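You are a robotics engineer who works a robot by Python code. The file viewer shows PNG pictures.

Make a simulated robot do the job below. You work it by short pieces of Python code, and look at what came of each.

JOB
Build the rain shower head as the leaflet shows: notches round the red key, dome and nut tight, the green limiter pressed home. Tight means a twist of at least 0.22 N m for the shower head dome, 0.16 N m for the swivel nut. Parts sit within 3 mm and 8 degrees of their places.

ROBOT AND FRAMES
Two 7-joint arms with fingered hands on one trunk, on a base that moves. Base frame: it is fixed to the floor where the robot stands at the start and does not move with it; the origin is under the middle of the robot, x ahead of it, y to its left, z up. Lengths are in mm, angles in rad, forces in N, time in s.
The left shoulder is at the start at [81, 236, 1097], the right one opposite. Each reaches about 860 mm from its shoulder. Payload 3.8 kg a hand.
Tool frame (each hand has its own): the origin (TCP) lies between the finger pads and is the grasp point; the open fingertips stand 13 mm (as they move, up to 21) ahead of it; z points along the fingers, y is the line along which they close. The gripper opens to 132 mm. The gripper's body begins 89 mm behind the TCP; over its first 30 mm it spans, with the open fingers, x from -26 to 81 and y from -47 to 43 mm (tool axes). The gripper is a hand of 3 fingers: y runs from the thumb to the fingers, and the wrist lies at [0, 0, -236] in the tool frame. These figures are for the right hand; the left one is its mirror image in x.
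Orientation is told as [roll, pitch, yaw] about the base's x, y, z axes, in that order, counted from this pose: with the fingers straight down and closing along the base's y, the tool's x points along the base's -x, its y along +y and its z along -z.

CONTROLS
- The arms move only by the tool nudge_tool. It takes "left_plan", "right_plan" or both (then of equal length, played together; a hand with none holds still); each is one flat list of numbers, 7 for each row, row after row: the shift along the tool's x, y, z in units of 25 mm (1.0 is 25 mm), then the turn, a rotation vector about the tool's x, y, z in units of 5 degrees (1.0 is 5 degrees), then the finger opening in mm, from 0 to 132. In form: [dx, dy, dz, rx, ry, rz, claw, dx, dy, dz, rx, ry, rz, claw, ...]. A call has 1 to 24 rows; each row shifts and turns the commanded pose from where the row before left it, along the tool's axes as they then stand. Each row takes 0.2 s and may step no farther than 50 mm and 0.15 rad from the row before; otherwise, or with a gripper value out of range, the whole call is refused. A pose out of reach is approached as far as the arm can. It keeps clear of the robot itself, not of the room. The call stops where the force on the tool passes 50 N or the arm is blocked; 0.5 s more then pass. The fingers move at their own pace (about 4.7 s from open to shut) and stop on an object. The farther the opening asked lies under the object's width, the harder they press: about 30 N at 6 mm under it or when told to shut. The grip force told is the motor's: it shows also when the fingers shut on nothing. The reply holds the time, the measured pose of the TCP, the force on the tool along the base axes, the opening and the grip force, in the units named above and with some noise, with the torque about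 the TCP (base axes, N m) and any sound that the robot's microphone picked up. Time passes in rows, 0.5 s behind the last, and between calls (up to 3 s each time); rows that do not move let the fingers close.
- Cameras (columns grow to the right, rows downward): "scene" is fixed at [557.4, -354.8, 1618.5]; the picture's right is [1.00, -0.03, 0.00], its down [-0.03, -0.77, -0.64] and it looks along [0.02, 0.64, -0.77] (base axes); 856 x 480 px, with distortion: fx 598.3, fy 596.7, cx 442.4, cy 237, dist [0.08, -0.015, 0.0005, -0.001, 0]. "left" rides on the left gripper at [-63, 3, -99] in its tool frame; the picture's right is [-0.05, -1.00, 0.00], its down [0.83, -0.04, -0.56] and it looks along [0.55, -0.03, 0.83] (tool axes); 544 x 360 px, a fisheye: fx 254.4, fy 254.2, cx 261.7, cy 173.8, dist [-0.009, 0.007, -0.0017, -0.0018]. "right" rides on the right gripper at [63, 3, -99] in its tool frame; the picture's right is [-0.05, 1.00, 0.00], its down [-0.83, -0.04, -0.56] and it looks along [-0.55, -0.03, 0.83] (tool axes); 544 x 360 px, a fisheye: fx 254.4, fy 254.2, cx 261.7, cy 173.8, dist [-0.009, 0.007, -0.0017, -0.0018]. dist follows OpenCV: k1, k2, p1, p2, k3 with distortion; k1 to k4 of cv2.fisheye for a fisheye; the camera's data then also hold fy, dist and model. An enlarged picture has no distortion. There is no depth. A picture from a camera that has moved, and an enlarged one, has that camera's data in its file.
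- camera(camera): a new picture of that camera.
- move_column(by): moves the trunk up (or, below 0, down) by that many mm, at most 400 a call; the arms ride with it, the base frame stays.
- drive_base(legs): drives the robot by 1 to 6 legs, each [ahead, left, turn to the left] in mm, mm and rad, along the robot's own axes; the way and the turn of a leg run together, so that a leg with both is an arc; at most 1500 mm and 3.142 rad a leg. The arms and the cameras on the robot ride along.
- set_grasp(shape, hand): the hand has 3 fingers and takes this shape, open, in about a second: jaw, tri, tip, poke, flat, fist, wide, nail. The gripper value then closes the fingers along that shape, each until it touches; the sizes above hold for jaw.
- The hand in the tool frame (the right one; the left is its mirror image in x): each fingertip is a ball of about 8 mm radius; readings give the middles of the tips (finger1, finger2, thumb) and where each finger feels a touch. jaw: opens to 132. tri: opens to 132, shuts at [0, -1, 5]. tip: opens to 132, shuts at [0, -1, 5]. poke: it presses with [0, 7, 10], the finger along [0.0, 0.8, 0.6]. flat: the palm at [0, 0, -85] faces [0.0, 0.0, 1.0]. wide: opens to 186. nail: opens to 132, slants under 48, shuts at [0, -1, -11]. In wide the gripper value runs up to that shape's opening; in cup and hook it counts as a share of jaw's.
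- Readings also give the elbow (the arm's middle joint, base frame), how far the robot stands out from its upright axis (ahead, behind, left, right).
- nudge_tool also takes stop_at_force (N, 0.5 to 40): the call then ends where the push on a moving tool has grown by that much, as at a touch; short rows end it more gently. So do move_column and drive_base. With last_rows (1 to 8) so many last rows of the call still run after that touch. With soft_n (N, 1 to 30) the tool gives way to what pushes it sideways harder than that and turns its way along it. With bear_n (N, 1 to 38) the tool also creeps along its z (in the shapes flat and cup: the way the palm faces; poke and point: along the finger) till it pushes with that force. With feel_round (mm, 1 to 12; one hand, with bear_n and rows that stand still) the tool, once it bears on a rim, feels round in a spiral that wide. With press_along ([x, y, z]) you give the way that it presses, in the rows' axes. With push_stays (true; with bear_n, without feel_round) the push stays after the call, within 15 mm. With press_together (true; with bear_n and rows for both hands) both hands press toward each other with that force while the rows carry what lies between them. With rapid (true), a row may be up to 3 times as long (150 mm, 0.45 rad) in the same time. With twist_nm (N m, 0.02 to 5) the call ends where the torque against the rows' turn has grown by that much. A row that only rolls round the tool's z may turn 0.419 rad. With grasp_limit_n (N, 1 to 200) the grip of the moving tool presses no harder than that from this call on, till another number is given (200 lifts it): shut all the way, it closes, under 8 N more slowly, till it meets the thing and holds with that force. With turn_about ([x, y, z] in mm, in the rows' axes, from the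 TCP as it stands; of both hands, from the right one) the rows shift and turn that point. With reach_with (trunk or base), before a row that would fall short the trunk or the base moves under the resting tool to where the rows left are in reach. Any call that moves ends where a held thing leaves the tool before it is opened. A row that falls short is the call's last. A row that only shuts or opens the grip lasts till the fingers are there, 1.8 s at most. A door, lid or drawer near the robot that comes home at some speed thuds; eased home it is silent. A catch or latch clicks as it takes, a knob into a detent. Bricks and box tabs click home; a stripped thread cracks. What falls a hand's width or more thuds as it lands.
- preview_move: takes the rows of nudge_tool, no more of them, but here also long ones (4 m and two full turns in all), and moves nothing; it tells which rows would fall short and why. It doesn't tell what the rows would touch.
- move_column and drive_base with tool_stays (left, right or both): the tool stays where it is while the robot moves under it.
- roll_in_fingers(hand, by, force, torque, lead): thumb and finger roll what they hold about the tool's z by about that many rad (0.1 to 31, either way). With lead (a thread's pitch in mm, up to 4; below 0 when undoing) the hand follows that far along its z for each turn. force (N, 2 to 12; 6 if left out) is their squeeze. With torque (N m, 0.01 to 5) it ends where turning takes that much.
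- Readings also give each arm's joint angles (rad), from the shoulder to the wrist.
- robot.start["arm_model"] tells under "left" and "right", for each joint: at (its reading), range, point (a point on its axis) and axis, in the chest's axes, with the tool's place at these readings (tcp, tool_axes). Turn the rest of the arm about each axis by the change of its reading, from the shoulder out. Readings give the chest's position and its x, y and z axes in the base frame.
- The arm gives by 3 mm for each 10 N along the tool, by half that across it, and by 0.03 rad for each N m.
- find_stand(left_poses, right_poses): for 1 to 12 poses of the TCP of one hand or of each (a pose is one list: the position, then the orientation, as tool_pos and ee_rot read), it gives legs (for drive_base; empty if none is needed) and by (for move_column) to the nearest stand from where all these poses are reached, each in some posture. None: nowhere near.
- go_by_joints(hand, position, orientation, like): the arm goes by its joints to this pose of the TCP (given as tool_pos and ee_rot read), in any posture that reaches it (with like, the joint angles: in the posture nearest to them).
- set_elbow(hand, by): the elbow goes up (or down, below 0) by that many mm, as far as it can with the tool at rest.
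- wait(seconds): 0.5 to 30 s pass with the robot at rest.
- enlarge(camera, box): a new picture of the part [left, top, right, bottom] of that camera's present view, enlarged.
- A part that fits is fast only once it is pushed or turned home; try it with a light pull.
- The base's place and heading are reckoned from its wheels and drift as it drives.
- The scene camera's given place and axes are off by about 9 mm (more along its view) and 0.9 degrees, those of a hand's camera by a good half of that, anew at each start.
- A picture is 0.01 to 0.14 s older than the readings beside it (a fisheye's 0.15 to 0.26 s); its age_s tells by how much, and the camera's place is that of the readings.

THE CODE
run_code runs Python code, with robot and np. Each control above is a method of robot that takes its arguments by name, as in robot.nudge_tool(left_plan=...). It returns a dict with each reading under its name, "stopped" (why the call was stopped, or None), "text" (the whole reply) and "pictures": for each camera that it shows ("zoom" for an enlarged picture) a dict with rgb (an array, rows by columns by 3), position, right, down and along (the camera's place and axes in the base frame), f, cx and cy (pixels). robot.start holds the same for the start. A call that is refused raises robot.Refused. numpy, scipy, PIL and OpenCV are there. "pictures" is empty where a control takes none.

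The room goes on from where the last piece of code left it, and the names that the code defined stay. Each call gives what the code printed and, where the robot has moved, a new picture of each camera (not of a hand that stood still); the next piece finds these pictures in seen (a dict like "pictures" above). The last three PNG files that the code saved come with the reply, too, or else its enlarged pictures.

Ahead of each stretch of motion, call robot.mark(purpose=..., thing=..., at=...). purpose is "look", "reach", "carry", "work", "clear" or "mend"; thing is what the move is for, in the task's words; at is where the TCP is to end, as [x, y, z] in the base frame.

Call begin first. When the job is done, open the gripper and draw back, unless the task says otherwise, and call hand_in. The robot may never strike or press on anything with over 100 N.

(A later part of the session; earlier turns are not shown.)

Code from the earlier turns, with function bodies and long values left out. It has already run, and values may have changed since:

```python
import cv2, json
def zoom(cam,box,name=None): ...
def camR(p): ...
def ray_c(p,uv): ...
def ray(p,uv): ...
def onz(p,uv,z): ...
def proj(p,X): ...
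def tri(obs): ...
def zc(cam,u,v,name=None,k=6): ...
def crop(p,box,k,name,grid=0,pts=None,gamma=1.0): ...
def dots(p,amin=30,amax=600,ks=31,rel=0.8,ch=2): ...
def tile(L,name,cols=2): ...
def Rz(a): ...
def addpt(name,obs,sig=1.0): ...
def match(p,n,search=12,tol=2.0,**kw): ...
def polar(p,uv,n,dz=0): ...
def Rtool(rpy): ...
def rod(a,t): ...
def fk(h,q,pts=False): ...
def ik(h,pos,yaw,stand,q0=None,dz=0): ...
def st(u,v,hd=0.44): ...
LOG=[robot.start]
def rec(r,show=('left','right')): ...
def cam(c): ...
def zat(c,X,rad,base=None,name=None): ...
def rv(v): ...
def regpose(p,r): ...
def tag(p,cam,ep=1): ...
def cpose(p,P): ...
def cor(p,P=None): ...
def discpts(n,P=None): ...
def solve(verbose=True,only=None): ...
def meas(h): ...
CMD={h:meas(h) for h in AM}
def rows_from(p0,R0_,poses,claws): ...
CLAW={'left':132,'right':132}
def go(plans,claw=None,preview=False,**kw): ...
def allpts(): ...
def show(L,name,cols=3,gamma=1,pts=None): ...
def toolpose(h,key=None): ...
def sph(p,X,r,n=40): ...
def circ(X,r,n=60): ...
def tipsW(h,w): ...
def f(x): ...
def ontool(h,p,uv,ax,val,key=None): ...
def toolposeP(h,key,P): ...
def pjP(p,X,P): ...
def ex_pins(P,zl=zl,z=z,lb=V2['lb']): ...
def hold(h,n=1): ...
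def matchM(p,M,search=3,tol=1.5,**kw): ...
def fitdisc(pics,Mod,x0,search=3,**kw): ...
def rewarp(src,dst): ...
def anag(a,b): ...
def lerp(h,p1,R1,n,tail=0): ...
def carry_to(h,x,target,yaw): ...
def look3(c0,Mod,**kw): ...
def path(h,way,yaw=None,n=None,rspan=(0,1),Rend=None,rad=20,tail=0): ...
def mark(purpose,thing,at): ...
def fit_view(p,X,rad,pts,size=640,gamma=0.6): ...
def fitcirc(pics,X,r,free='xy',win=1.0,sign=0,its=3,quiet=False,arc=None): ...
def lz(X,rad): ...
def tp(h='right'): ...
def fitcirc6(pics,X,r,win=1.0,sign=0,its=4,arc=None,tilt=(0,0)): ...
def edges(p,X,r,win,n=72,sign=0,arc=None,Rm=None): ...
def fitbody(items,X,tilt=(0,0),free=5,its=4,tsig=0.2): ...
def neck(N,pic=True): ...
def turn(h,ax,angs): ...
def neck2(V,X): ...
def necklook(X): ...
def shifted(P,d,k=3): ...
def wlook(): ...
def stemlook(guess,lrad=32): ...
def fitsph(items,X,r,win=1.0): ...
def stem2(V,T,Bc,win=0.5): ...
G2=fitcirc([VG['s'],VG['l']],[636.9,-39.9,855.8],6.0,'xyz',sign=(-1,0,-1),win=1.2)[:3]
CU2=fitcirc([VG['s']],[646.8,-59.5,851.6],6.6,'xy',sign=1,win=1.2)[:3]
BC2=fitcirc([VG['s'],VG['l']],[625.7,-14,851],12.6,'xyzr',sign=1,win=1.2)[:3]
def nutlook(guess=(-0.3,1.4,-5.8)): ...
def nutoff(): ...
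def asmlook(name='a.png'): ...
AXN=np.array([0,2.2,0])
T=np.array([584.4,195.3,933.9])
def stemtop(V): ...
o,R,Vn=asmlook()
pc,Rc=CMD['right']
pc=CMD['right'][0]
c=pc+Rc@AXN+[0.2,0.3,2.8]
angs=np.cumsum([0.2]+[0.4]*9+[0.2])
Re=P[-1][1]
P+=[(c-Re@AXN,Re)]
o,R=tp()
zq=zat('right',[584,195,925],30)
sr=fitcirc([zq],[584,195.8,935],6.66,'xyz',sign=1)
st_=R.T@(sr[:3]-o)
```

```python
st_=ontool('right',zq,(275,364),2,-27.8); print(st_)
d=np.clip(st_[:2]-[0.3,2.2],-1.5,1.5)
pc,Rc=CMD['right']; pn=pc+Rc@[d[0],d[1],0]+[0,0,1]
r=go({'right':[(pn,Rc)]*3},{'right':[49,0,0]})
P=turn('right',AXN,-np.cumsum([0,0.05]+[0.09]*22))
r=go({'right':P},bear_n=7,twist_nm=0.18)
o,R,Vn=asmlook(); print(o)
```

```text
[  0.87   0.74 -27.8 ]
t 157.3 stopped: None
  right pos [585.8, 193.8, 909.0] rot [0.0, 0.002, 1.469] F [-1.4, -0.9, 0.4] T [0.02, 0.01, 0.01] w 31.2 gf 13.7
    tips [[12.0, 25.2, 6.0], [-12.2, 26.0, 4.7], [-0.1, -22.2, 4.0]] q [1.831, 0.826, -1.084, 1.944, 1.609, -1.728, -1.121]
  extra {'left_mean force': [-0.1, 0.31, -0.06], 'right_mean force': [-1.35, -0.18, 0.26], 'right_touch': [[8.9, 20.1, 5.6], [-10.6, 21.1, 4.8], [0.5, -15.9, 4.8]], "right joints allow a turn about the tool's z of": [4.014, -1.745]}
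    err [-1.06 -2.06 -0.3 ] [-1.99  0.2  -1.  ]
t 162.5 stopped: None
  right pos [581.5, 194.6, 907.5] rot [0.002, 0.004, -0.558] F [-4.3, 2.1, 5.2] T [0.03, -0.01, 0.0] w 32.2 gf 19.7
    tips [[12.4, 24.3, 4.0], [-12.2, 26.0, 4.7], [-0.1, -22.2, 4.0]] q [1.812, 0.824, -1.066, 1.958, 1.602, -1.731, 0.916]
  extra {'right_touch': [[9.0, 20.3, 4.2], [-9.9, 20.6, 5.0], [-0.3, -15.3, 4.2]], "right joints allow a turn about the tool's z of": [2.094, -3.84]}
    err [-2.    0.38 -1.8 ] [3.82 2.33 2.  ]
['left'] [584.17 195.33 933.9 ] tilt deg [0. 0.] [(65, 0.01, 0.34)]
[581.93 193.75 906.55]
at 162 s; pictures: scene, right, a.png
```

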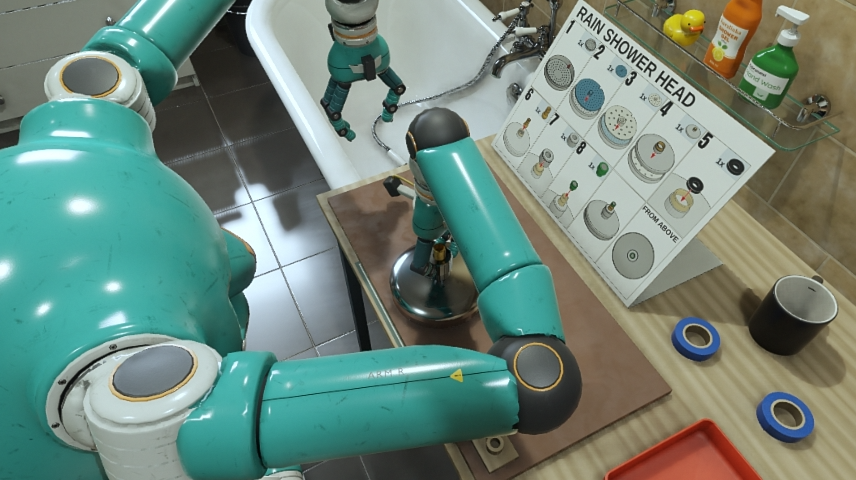

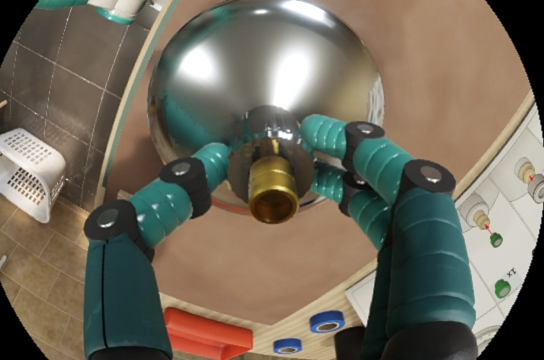

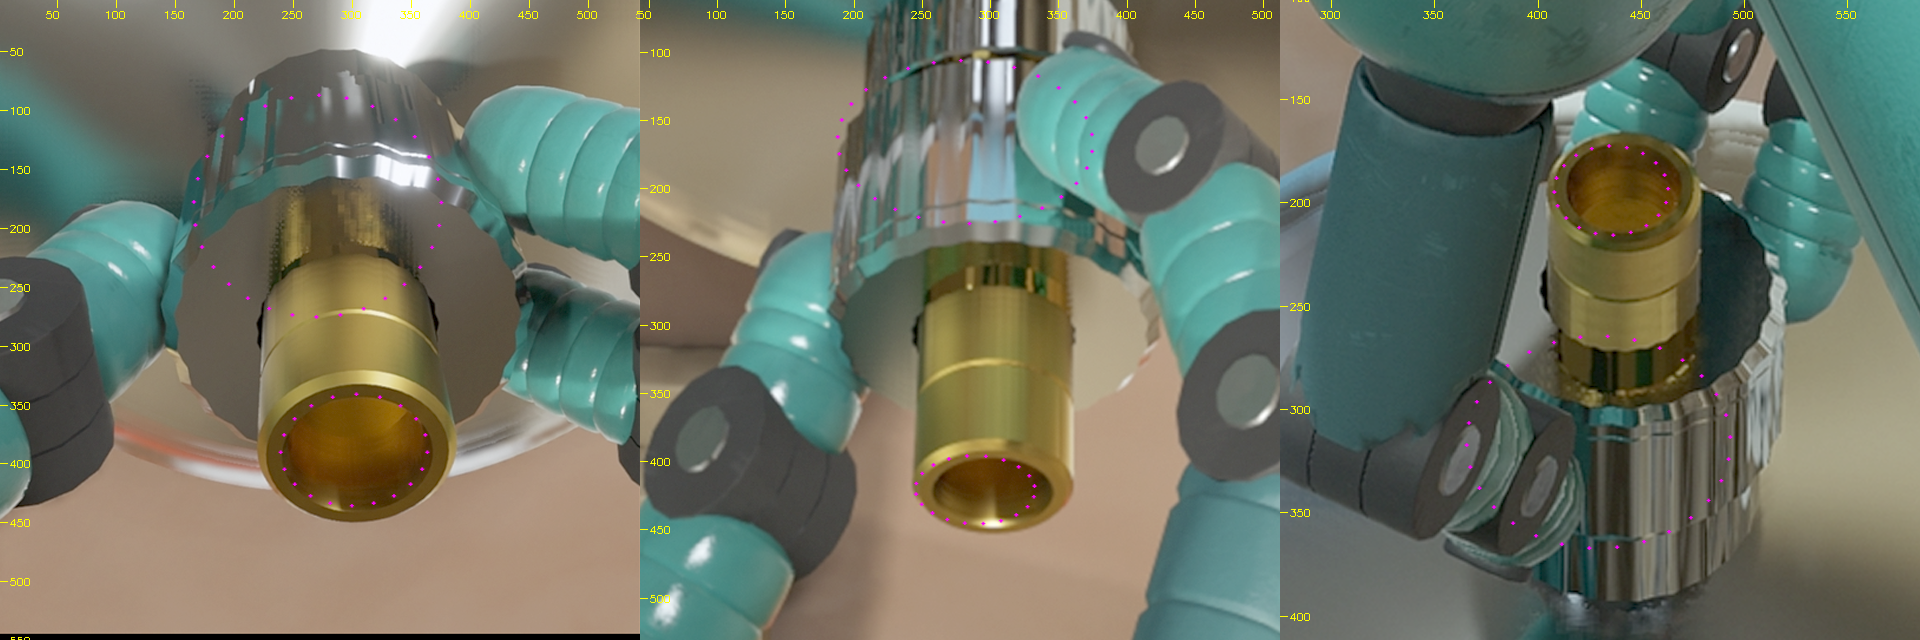

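```python
AXN=np.array([0,3.0,0])
P=shifted(turn('right',AXN,-np.cumsum([0.04]+[0.083]*23)),[-1.0,0.45,0])
r=go({'right':P},bear_n=8,twist_nm=0.19)
T=np.array([586.0,195.3,933.8])
o,R,Vn=asmlook(); print(o)
```

```text
t 167.7 stopped: None
  right pos [583.6, 198.7, 905.6] rot [0.003, 0.007, -2.51] F [2.8, 3.8, 8.0] T [-0.03, -0.08, 0.01] w 32.2 gf 19.9
    tips [[12.4, 24.3, 4.0], [-12.2, 26.0, 4.7], [-0.1, -22.2, 4.0]] q [1.808, 0.803, -1.059, 1.946, 1.583, -1.749, 2.871]
  extra {'right_touch': [[9.2, 20.2, 5.0], [-10.2, 21.6, 5.0], [0.1, -16.5, 3.6]], "right joints allow a turn about the tool's z of": [0.0, -5.76]}
    err [ 1.28 -0.93 -3.7 ] [ 1.72 -7.42 -1.01]
['left'] [586.23 196.31 933.8 ] tilt deg [0. 0.] [(82, 0.05, 0.27)]
[583.99 198.06 905.34]
at 168 s; pictures: scene, right, a.png
```

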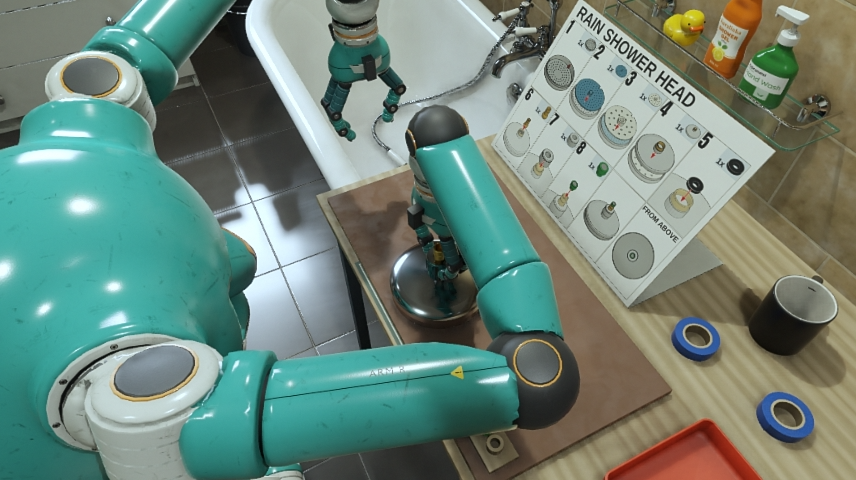

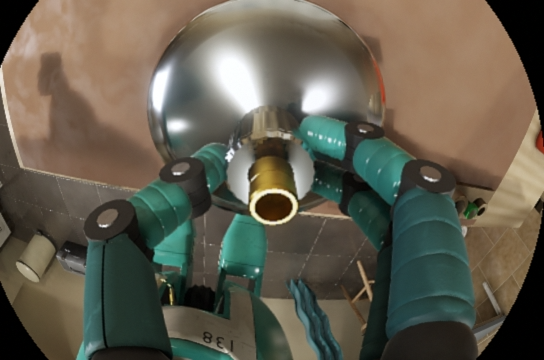

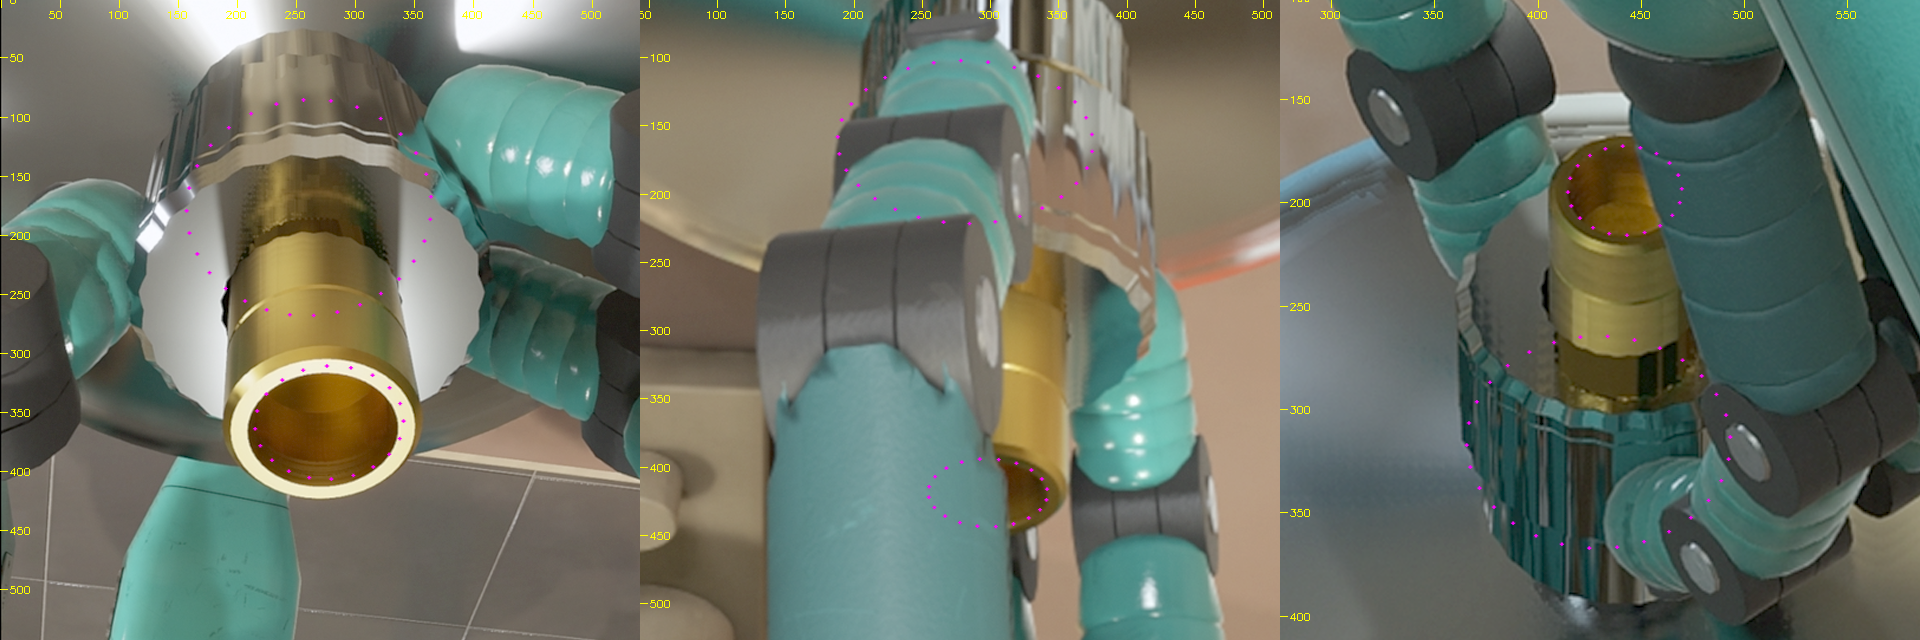

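```python
pc,Rc=CMD['right']; CMD['right']=(np.array([pc[0]+0.7,pc[1]-1.7,902.5]),Rc); pc=CMD['right'][0]
c=pc+Rc@AXN+[0.4,0.6,4.0]
P=[(pc+[0,0,2.6],Rc),(pc+[0,0,3],Rc),(c,Rc)]
angs=np.cumsum([0.18]+[0.4]*13+[0.17])
P+=[(c,Rz(a)@Rc) for a in angs]; Re=P[-1][1]; AXN=np.array([0,2.4,0])
P+=[(c-Re@AXN,Re)]
r=go({'right':P},{'right':49})
o,R,Vn=asmlook(); zq=Vn['r']; X=o+R@[0.3,2,o[2]-935]; sr=fitcirc([zq],X,6.66,'xy',sign=1,win=0.9); st_=R.T@(sr[:3]-o); print(o,'stem in tool',st_)
show([zq],'b.png',1,pts=circ(sr[:3],6.69))
```

```text
t 171.9 stopped: None
  right pos [584.6, 197.5, 906.1] rot [0.003, -0.001, 3.038] F [-0.2, -0.5, -0.7] T [-0.01, 0.0, -0.01] w 49.7 gf 0.0
    tips [[12.1, 31.8, 4.8], [-11.5, 31.8, 4.9], [-0.1, -34.1, 3.9]] q [1.82, 0.81, -1.072, 1.937, 1.599, -1.74, -2.686]
  extra {"right joints allow a turn about the tool's z of": [5.585, -0.175]}
    err [-0.83 -1.   -0.4 ] [-2.88  1.3  -3.  ]
['left'] [586.04 194.59 933.8 ] tilt deg [0. 0.] [(80, 0.01, 0.05)]
['right'] [584.45 195.07 935.01   6.66] n 35 med 0.291
[584.8  196.88 906.  ] stem in tool [ -0.2    1.91 -29.  ]
at 172 s; pictures: scene, right, a.png, b.png
```

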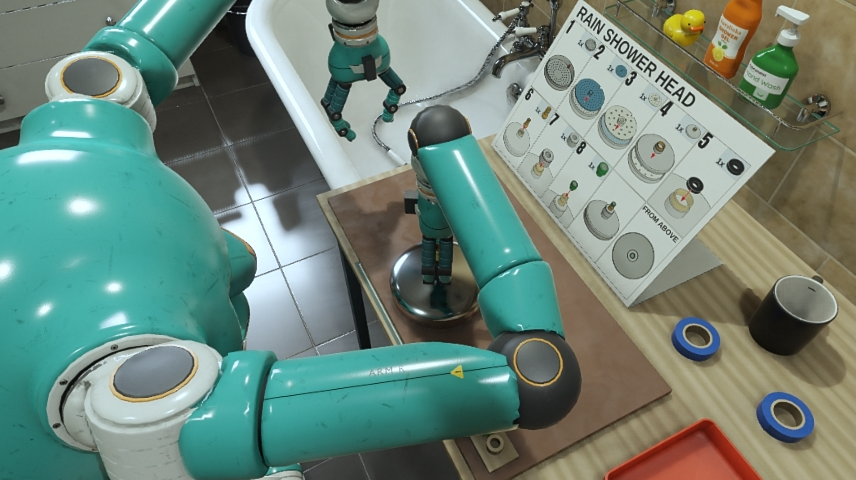

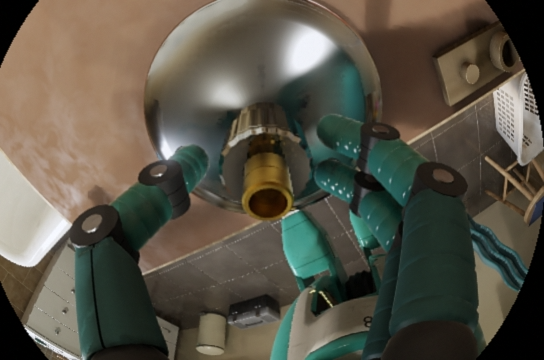

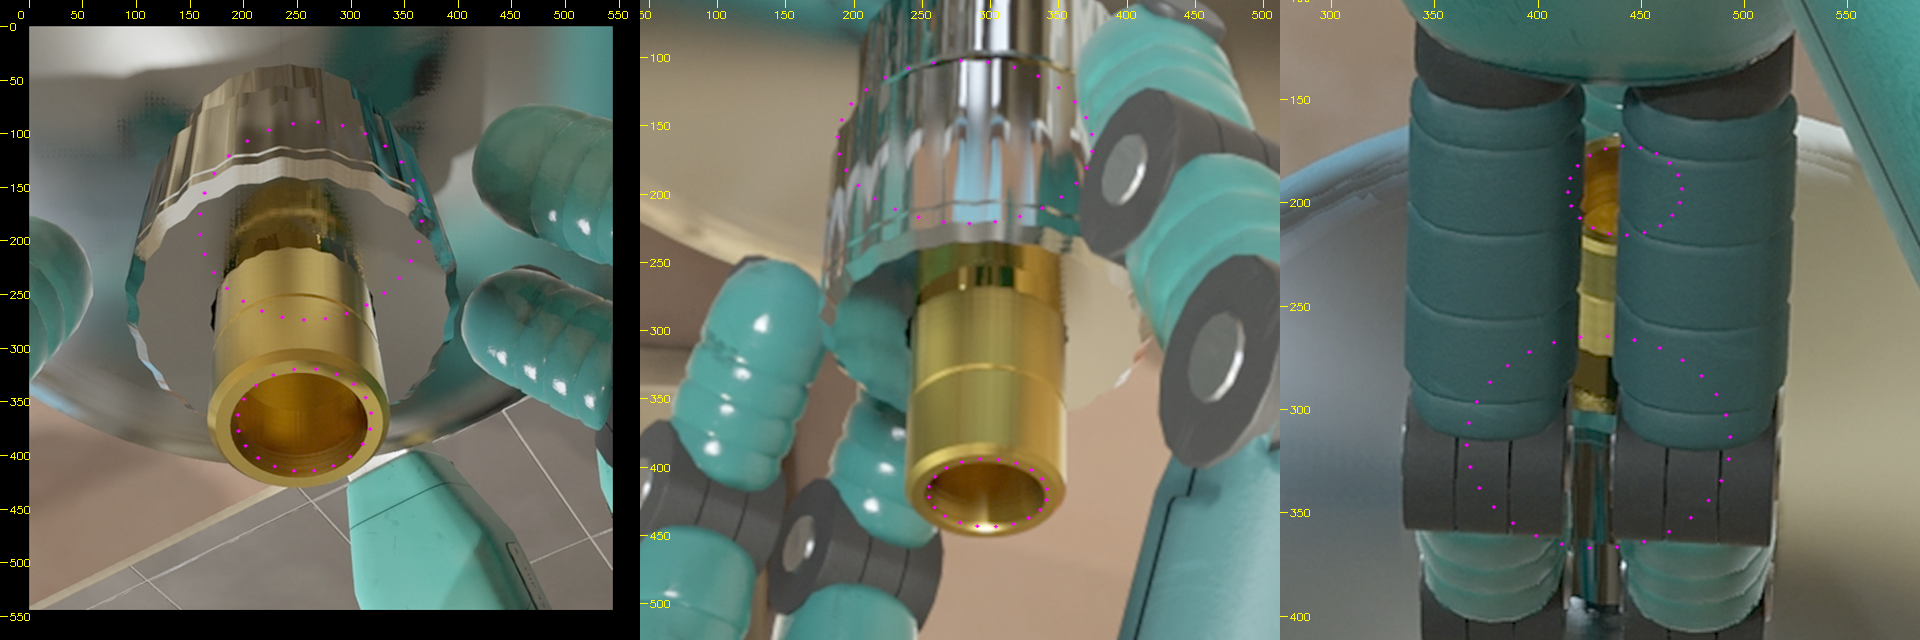

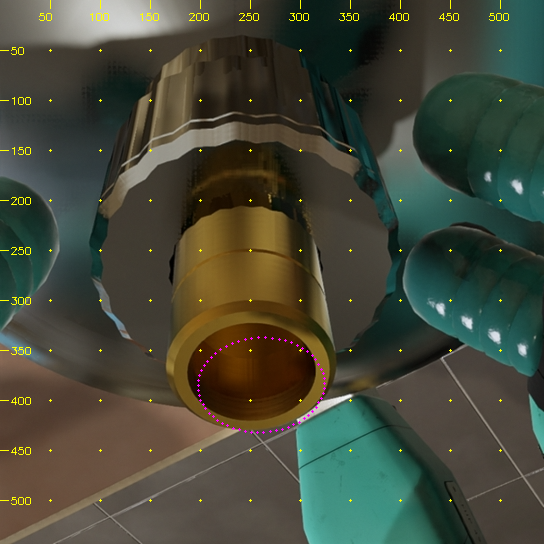

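```python
st_=ontool('right',zq,(251,370),2,-28.8); print(st_)
VL=[Vn['l']]
T=np.array([586.04,194.6,933.8]); cdir=cor(Vn['l'])['position']-T; cdir[2]=0; cdir/=np.linalg.norm(cdir)
print([(z_,proj(cor(Vn['l']),np.r_[T[:2],z_]+9.5*cdir).round(1)) for z_ in (912,913,914,915)])
d=np.clip(st_[:2]-[0.4,2.4],-1.5,1.5)
pc,Rc=CMD['right']; pn=pc+Rc@[d[0]*0.6,d[1],0]+[0,0,1]
r=go({'right':[(pn,Rc)]*3},{'right':[49,0,0]})
P=shifted(turn('right',AXN,-np.cumsum([0,0.06]+[0.11]*22)),[-0.5,-0.5,0],15)
r=go({'right':P},bear_n=8,twist_nm=0.19)
o,R,Vn=asmlook(); print(o); VL.append(Vn['l'])
```

```text
[  2.01   0.98 -28.8 ]
[(912, array([299.8, 256.3])), (913, array([299.6, 261.9])), (914, array([299.5, 267.5])), (915, array([299.3, 273.2]))]
t 173.6 stopped: None
  right pos [586.0, 199.2, 907.2] rot [0.005, 0.0, 3.036] F [0.8, -0.8, -0.9] T [-0.03, -0.02, -0.02] w 31.8 gf 20.3
    tips [[11.7, 24.1, 5.4], [-12.0, 26.1, 5.0], [0.4, -22.1, 4.2]] q [1.824, 0.806, -1.072, 1.929, 1.6, -1.742, -2.69]
  extra {'left_mean force': [-0.2, 0.29, 0.01], 'right_mean force': [0.67, -0.61, -0.51], 'right_touch': [[9.3, 19.7, 5.0], [-9.6, 20.3, 5.1], [-1.2, -15.9, 4.3]], "right joints allow a turn about the tool's z of": [5.585, -0.175]}
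    err [-0.47 -0.61 -0.3 ] [-4.97  0.51 -5.  ]
t 178.9 stopped: None
  right pos [585.3, 193.9, 906.0] rot [0.004, 0.005, 0.565] F [-2.4, -2.0, 7.5] T [-0.02, 0.05, 0.05] w 32.2 gf 20.4
    tips [[11.7, 24.1, 5.4], [-11.4, 24.5, 5.7], [0.4, -22.1, 4.2]] q [1.791, 0.815, -1.04, 1.951, 1.59, -1.758, -0.213]
  extra {'right_touch': [[8.5, 20.0, 4.6], [-10.9, 20.8, 5.4], [-1.2, -16.7, 3.1]], "right joints allow a turn about the tool's z of": [3.142, -2.793]}
    err [-1.71 -0.99 -1.5 ] [0.71 6.36 3.99]
['left'] [586.16 193.74 933.8 ] tilt deg [0. 0.] [(60, 0.03, 0.27)]
[585.02 193.07 905.32]
at 179 s; pictures: scene, right, a.png
```

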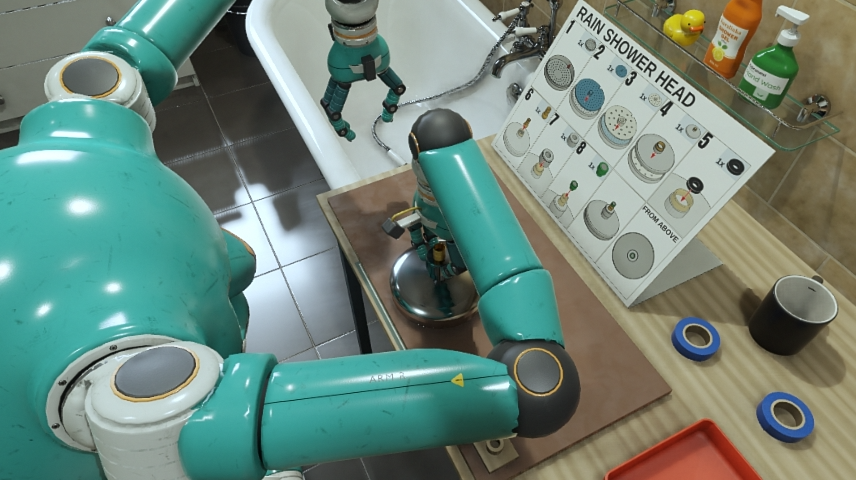

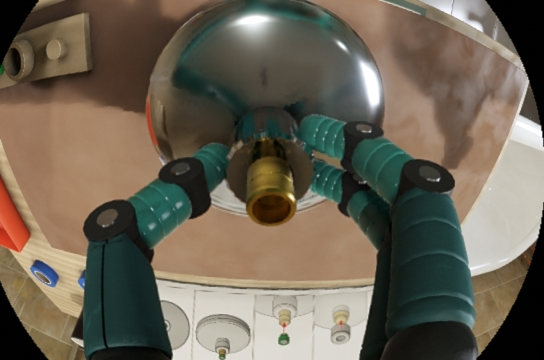

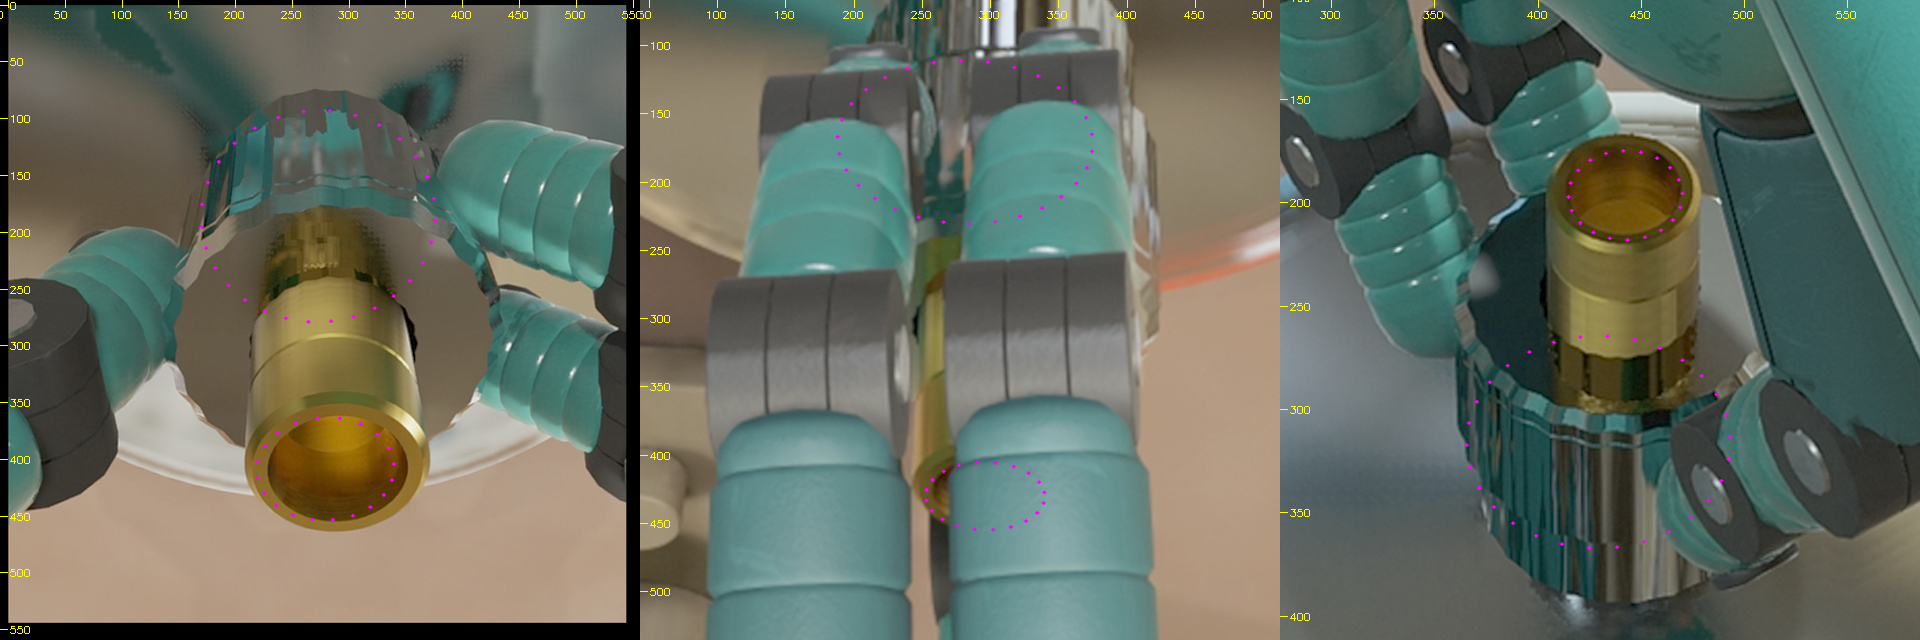

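```python
mark('work','swivel nut',CMD['right'][0])
P=shifted(turn('right',AXN,-np.cumsum([0.04]+[0.09]*23)),[-0.4,-0.3,0])
r=go({'right':P},bear_n=8,twist_nm=0.18)
print(r['text'][-700:])
```

```text
t 182.5 stopped: stopped in row 15 (right hand): the torque grew by the amount asked; the commanded pose is now the measured one
  right pos [581.0, 193.7, 905.2] rot [0.003, 0.002, -0.643] F [1.0, 0.8, 0.3] T [0.04, 0.01, 0.1] w 32.1 gf 20.0
    tips [[11.7, 24.1, 5.4], [-11.9, 26.0, 4.2], [0.4, -22.1, 4.2]] q [1.784, 0.803, -1.028, 1.962, 1.58, -1.77, 1.011]
  extra {'right_touch': [[9.2, 18.3, 4.7], [-9.8, 21.4, 5.6], [-0.4, -15.9, 3.9]], "right joints allow a turn about the tool's z of": [1.92, -4.014], 'stopped in row 15 (right hand)': 'the torque grew by the amount asked; the commanded pose is now the measured one'}
    err [-1.93 -2.87 -2.3 ] [  3.26  -1.82 906.  ]
ght_shape: jaw
right_fingertips: [[11.7, 24.1, 5.4], [-11.9, 26.0, 4.2], [0.4, -22.1, 4.2]]
right_touch: [[9.2, 18.3, 4.7], [-9.8, 21.4, 5.6], [-0.4, -15.9, 3.9]]
right_joint angles: [1.784, 0.803, -1.028, 1.962, 1.58, -1.77, 1.011]
right_elbow: [658.3, -88.5, 1082.5]
right joints allow a turn about the tool's z of: [1.92, -4.014]
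trunk travel left (down, up): [-393.0, 88.0]
robot x, y, heading: [168.4, 70.4, 0.405]
stands out: [493.0, 280.0, 518.0, 403.0]
chest position: [200.8, 85.7, 1093.0]
chest axes: [[0.8368, 0.3541, -0.4176], [-0.3898, 0.9209, 0.0], [0.3846, 0.1628, 0.9086]]
stopped in row 15 (right hand): the torque grew by the amount asked; the commanded pose is now the measured one
at 182 s; pictures: scene, right
```

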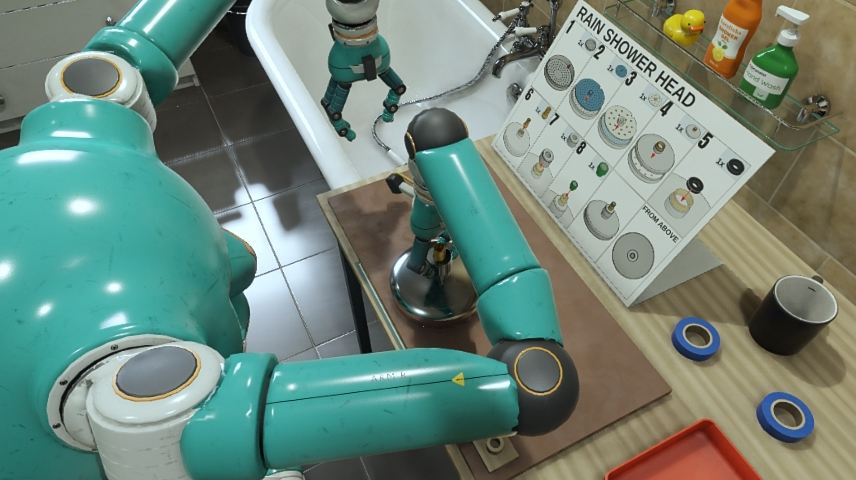

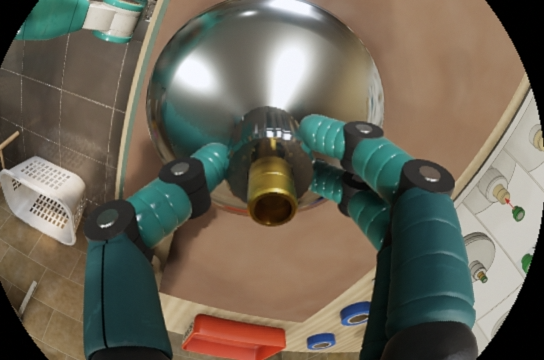

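```python
CMD['right']=meas('right')
o,R,V=asmlook()
print(o,R, 'axis', o+R@np.array(AXN))
print(T, stemtop(V))
for r_ in LOG[-6:]: print(r_['t'],r_.get('right_torque'),r_.get('right_ft_force'))
```

```text
['left'] [586.25 194.76 933.8 ] tilt deg [0. 0.] [(84, 0.02, 0.05)]
[581.38 193.91 905.53] [[-0.8  0.6  0. ]
 [ 0.6  0.8  0. ]
 [ 0.   0.  -1. ]] axis [582.82 195.83 905.53]
['left', 'scene'] [585.9  195.35 934.21] tilt deg [0. 0.] [(83, 0.02, 0.04), (71, 0.03, 0.05)]
[586.04 194.6  933.8 ] [585.9  195.35 934.21]
162.5 [0.03, -0.01, 0.0] [-4.3, 2.1, 5.2]
167.7 [-0.03, -0.08, 0.01] [2.8, 3.8, 8.0]
171.9 [-0.01, 0.0, -0.01] [-0.2, -0.5, -0.7]
173.6 [-0.03, -0.02, -0.02] [0.8, -0.8, -0.9]
178.9 [-0.02, 0.05, 0.05] [-2.4, -2.0, 7.5]
182.5 [0.04, 0.01, 0.1] [1.0, 0.8, 0.3]
at 182 s; pictures: a.png
```

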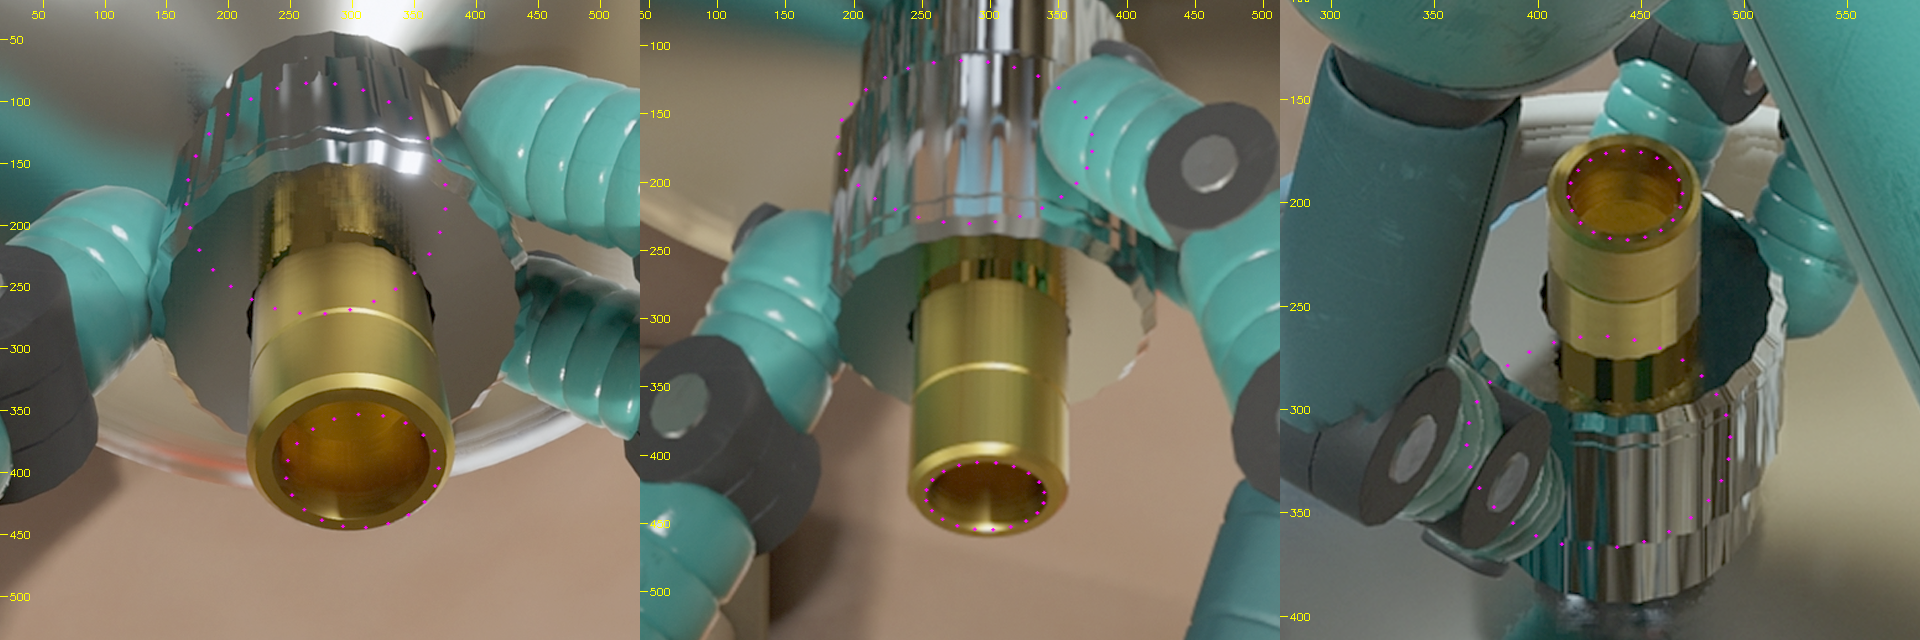

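```python
mark('work','swivel nut',CMD['right'][0])
P=hold('right',2)+turn('right',AXN,-np.cumsum([0.014]*4))
r=go({'right':P},bear_n=10,twist_nm=0.26)
print(r['text'][-300:])
```

```text
t 184.1 stopped: None
  right pos [581.5, 194.8, 905.1] rot [0.009, 0.003, -0.692] F [-0.6, -1.2, 8.4] T [-0.02, -0.01, 0.26] w 32.1 gf 19.7
    tips [[12.4, 23.1, 4.5], [-11.7, 24.8, 5.2], [0.4, -22.1, 4.2]] q [1.778, 0.803, -1.026, 1.965, 1.573, -1.766, 1.059]
  extra {'right_touch': [[9.3, 19.0, 4.5], [-10.7, 20.4, 4.0], [0.7, -17.1, 4.1]], "right joints allow a turn about the tool's z of": [1.92, -4.014]}
    err [ 0.61  1.02 -0.1 ] [ 5.25 -3.08  6.98]
a turn about the tool's z of: [1.92, -4.014]
trunk travel left (down, up): [-393.0, 88.0]
robot x, y, heading: [168.4, 70.4, 0.405]
stands out: [494.0, 280.0, 518.0, 404.0]
chest position: [200.3, 85.6, 1093.1]
chest axes: [[0.8369, 0.3543, -0.4171], [-0.3898, 0.9209, 0.0], [0.3841, 0.1626, 0.9089]]
at 184 s; pictures: scene
```

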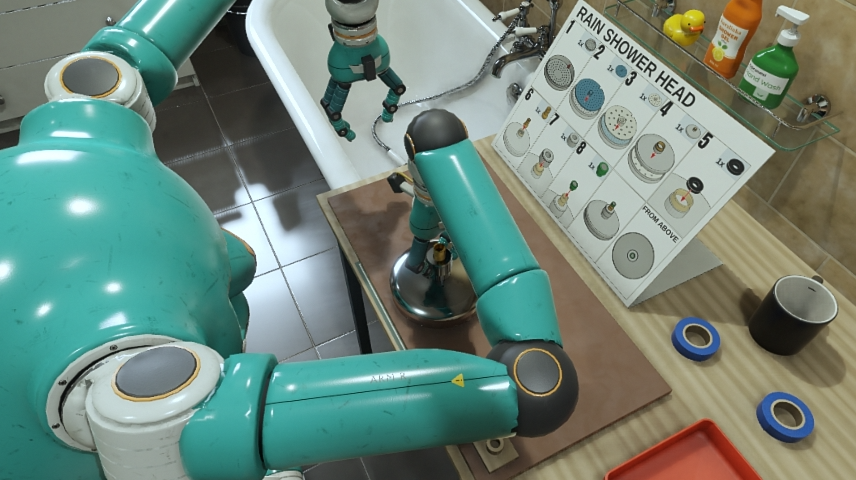

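```python
for i in range(4):
    r=robot.camera(camera='right'); print(r.get('t'),r.get('right_torque'),r.get('right_ft_force'))
print(G2,BC2,CU2)
ps=tag(zc('scene',480,420),'scene'); pl=lz(G2,45)
tile([fit_view(p,np.array(G2),45,np.vstack([circ(G2,6,16),circ(G2,9,20)])) for p in (ps,pl)],'a.png',2)
```

```text
None None None
None None None
None None None
None None None
[637.1  -39.66 855.48] [625.51 -14.11 851.44] [647.17 -59.21 851.6 ]
at 184 s; pictures: a.png
```

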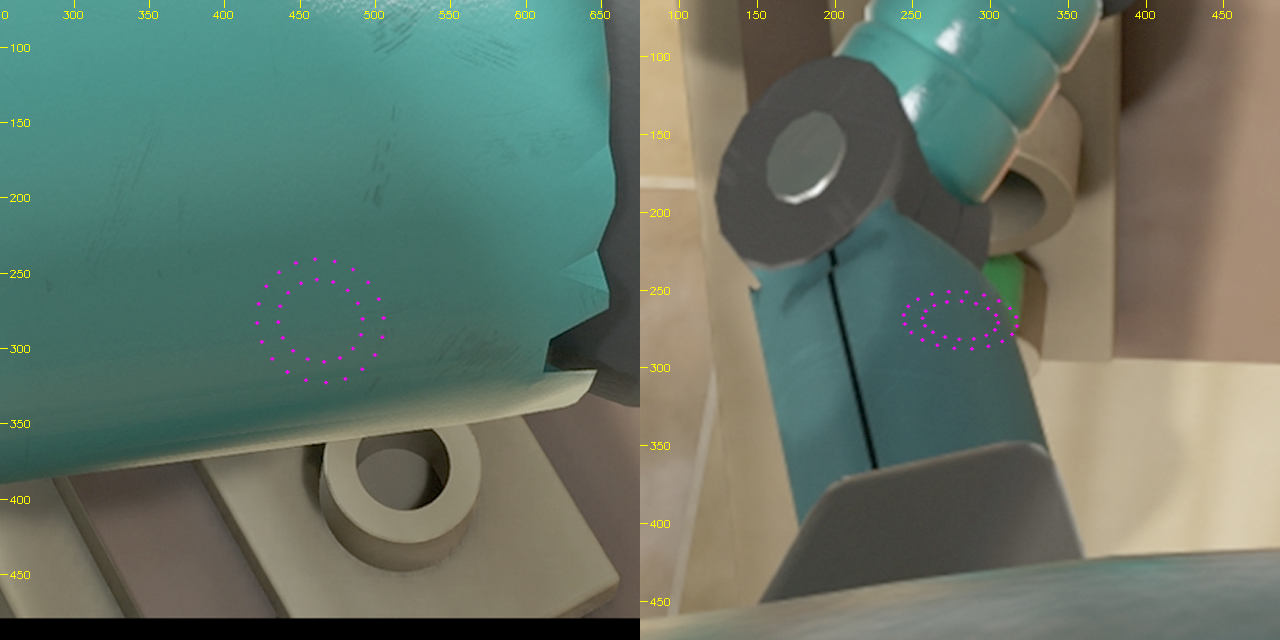

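```python
for r_ in LOG:
    for h in ('left','right'):
        if r_.get(h+'_shape') in('nail','tip','tri'): print(r_['t'],h,r_[h+'_shape'],r_[h+'_tool_pos'],r_[h+'_gripper_width'],r_[h+'_gripper_force'],r_[h+'_fingertips'],r_.get(h+'_touch'),r_[h+'_ft_force'])
```

```text
75.6 right nail [585.6, 167.2, 945.4] 125.2 0.1 [[12.3, 71.8, 5.3], [-12.0, 71.9, 6.2], [0.6, -74.1, 4.4]] None [0.7, -0.3, -0.1]
79.4 right nail [612.8, 12.2, 871.8] 33.9 0.1 [[11.9, 25.3, -11.0], [-12.0, 24.5, -10.3], [0.7, -26.1, -12.0]] None [-0.3, 0.1, 0.2]
80.9 right nail [612.2, 11.1, 839.4] 25.0 0.0 [[12.4, 20.7, -10.9], [-11.6, 20.8, -10.4], [0.7, -23.9, -12.3]] None [0.8, 0.4, 0.0]
82.2 right nail [611.0, 11.8, 836.3] 26.0 0.1 [[12.4, 20.7, -10.9], [-11.6, 20.8, -10.4], [0.7, -23.9, -12.3]] [[11.5, 17.4, -3.2], [-10.8, 17.0, -2.1], [0.0, -17.6, -3.2]] [-0.5, -0.8, 4.6]
83.5 right nail [610.7, 12.9, 836.4] 17.0 5.4 [[12.7, 16.0, -11.3], [-12.0, 15.6, -11.3], [0.3, -17.9, -12.6]] [[10.5, 12.9, -5.2], [-10.7, 12.2, -5.9], [1.1, -10.3, -8.7]] [1.9, 1.4, 2.9]
84.7 right nail [609.8, 13.0, 861.8] 16.3 5.0 [[11.5, 14.9, -11.3], [-12.5, 15.3, -11.5], [0.3, -17.9, -12.6]] [[7.5, 10.3, -5.8], [-6.9, 9.3, -4.1], [1.6, -11.4, -7.6]] [-0.6, 0.4, -0.3]
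87.6 right nail [580.4, 193.6, 897.9] 15.8 4.7 [[11.5, 14.9, -11.3], [-12.5, 15.3, -11.5], [0.3, -17.9, -12.6]] [[7.2, 9.4, -3.7], [-7.0, 9.9, -3.9], [0.9, -12.2, -7.3]] [0.2, -0.1, -0.5]
88.3 right nail [582.1, 192.8, 896.2] 15.6 5.2 [[11.5, 14.9, -11.3], [-12.5, 15.3, -11.5], [0.2, -18.3, -10.3]] [[7.0, 10.3, -4.5], [-7.0, 8.7, -3.9], [1.3, -12.7, -7.1]] [0.0, -0.6, -0.6]
89.0 right nail [581.2, 193.2, 895.1] 15.9 4.8 [[11.5, 14.9, -11.3], [-12.5, 15.3, -11.5], [0.1, -18.6, -11.3]] [[7.0, 9.8, -3.9], [-6.4, 9.7, -3.1], [1.4, -11.7, -6.4]] [0.2, 0.6, 1.3]
90.3 right nail [581.0, 193.1, 894.6] 27.7 0.0 [[12.3, 21.6, -11.3], [-12.3, 21.7, -11.1], [0.4, -24.0, -11.6]] None [1.0, -0.3, 0.0]
91.5 right nail [585.7, 169.3, 937.4] 28.0 0.1 [[12.3, 21.6, -11.3], [-12.3, 21.7, -11.1], [0.0, -23.0, -11.4]] None [0.1, 0.5, -0.8]
at 184 s; pictures: none, as the robot has not moved
```

```python
p,R=CMD['right']; pm,Rm=meas('right')
CMD['right']=(np.array([p[0],p[1],pm[2]-2.6]),R)
p0=CMD['right'][0].copy()
mark('clear','swivel nut',[590,160,972])
P=[(p0+[0,0,z],R) for z in (1.5,3,3.5)]
sv=CMD['right']; CMD['right']=P[-1]
P+=path('right',[[p0[0],p0[1],968],[590,160,972]],yaw=-0.8,n=9,rspan=(0.5,1),rad=14)
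CMD['right']=sv
r=go({'right':P},{'right':[50,50,56,62,68,74,80,86,92,98,104,110]})
r=rec(robot.set_grasp(shape='nail',hand='right'),('right',)); CLAW['right']=132
```

```text
t 187.5 stopped: None
  right pos [591.4, 160.3, 970.0] rot [-0.005, 0.002, -0.807] F [-0.3, 0.3, -0.1] T [-0.03, 0.01, 0.02] w 108.2 gf 0.0
    tips [[12.4, 62.8, 5.8], [-11.8, 62.3, 4.4], [0.0, -64.0, 4.4]] q [1.95, 0.965, -1.056, 1.988, 1.787, -1.758, 1.129]
  extra {"right joints allow a turn about the tool's z of": [1.92, -4.014]}
    err [ 1.4  0.3 -2. ] [-2.03  4.99 -6.99]
t 188.4 stopped: None
  right pos [591.3, 160.6, 970.1] rot [-0.005, 0.002, -0.807] F [0.0, 0.2, 0.0] T [-0.01, -0.02, 0.0] w 131.4 gf 0.0
    tips [[11.9, 73.3, 5.0], [-12.2, 73.3, 4.7], [-0.2, -75.2, 3.6]] q [1.95, 0.965, -1.058, 1.986, 1.787, -1.759, 1.129]
at 188 s; pictures: scene, right
```

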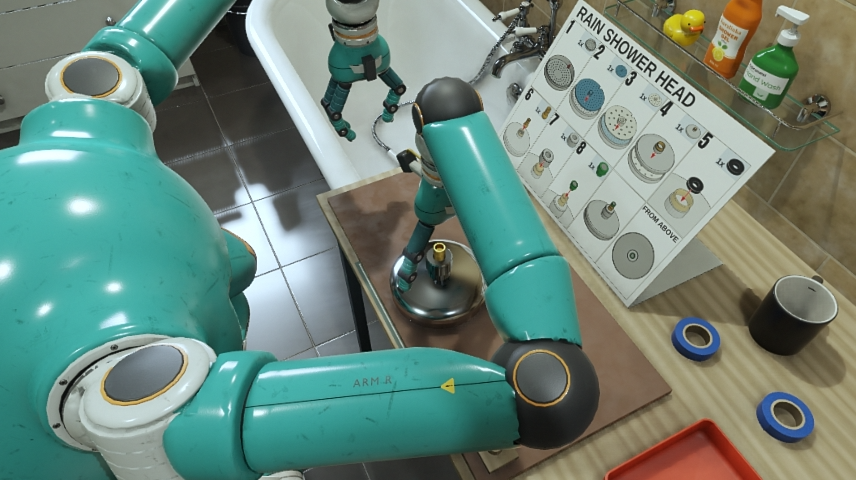

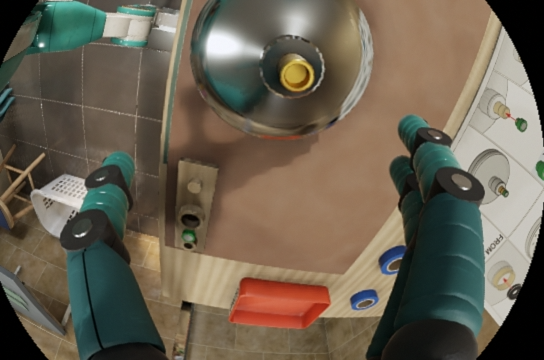

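```python
o,R,V=asmlook()
T=stemtop(V)
tr_=fitbody([(V['r'],0,6.65,1,0.9,None)],T+[-1.2,0.3,0.7],free=2)
pr=zat('right',G2,30)
g=fitcirc([pr],G2,6.0,'xy',sign=(-1,0,-1),win=2)
lf=zoom('scene',[535,155,655,260])
tile([fit_view(pr,np.array(G2),30,np.vstack([circ(G2,6,16),circ(BC2,16.7,24),circ(CU2,11,20)])),cv2.resize(lf['rgb'],(730,640))],'b.png',2)
```

```text
['left'] [586.   194.92 933.8 ] tilt deg [0. 0.] [(75, 0.05, 0.06)]
['left', 'scene'] [585.85 195.35 934.09] tilt deg [0. 0.] [(75, 0.03, 0.05), (86, 0.05, 0.05)]
['right'] [584.62 195.55 934.79] tilt deg [0. 0.] [(100, 0.1, 0.1)]
['right'] [636.14 -40.3  855.48   6.  ] n 72 med 0.021
at 188 s; pictures: a.png, b.png
```

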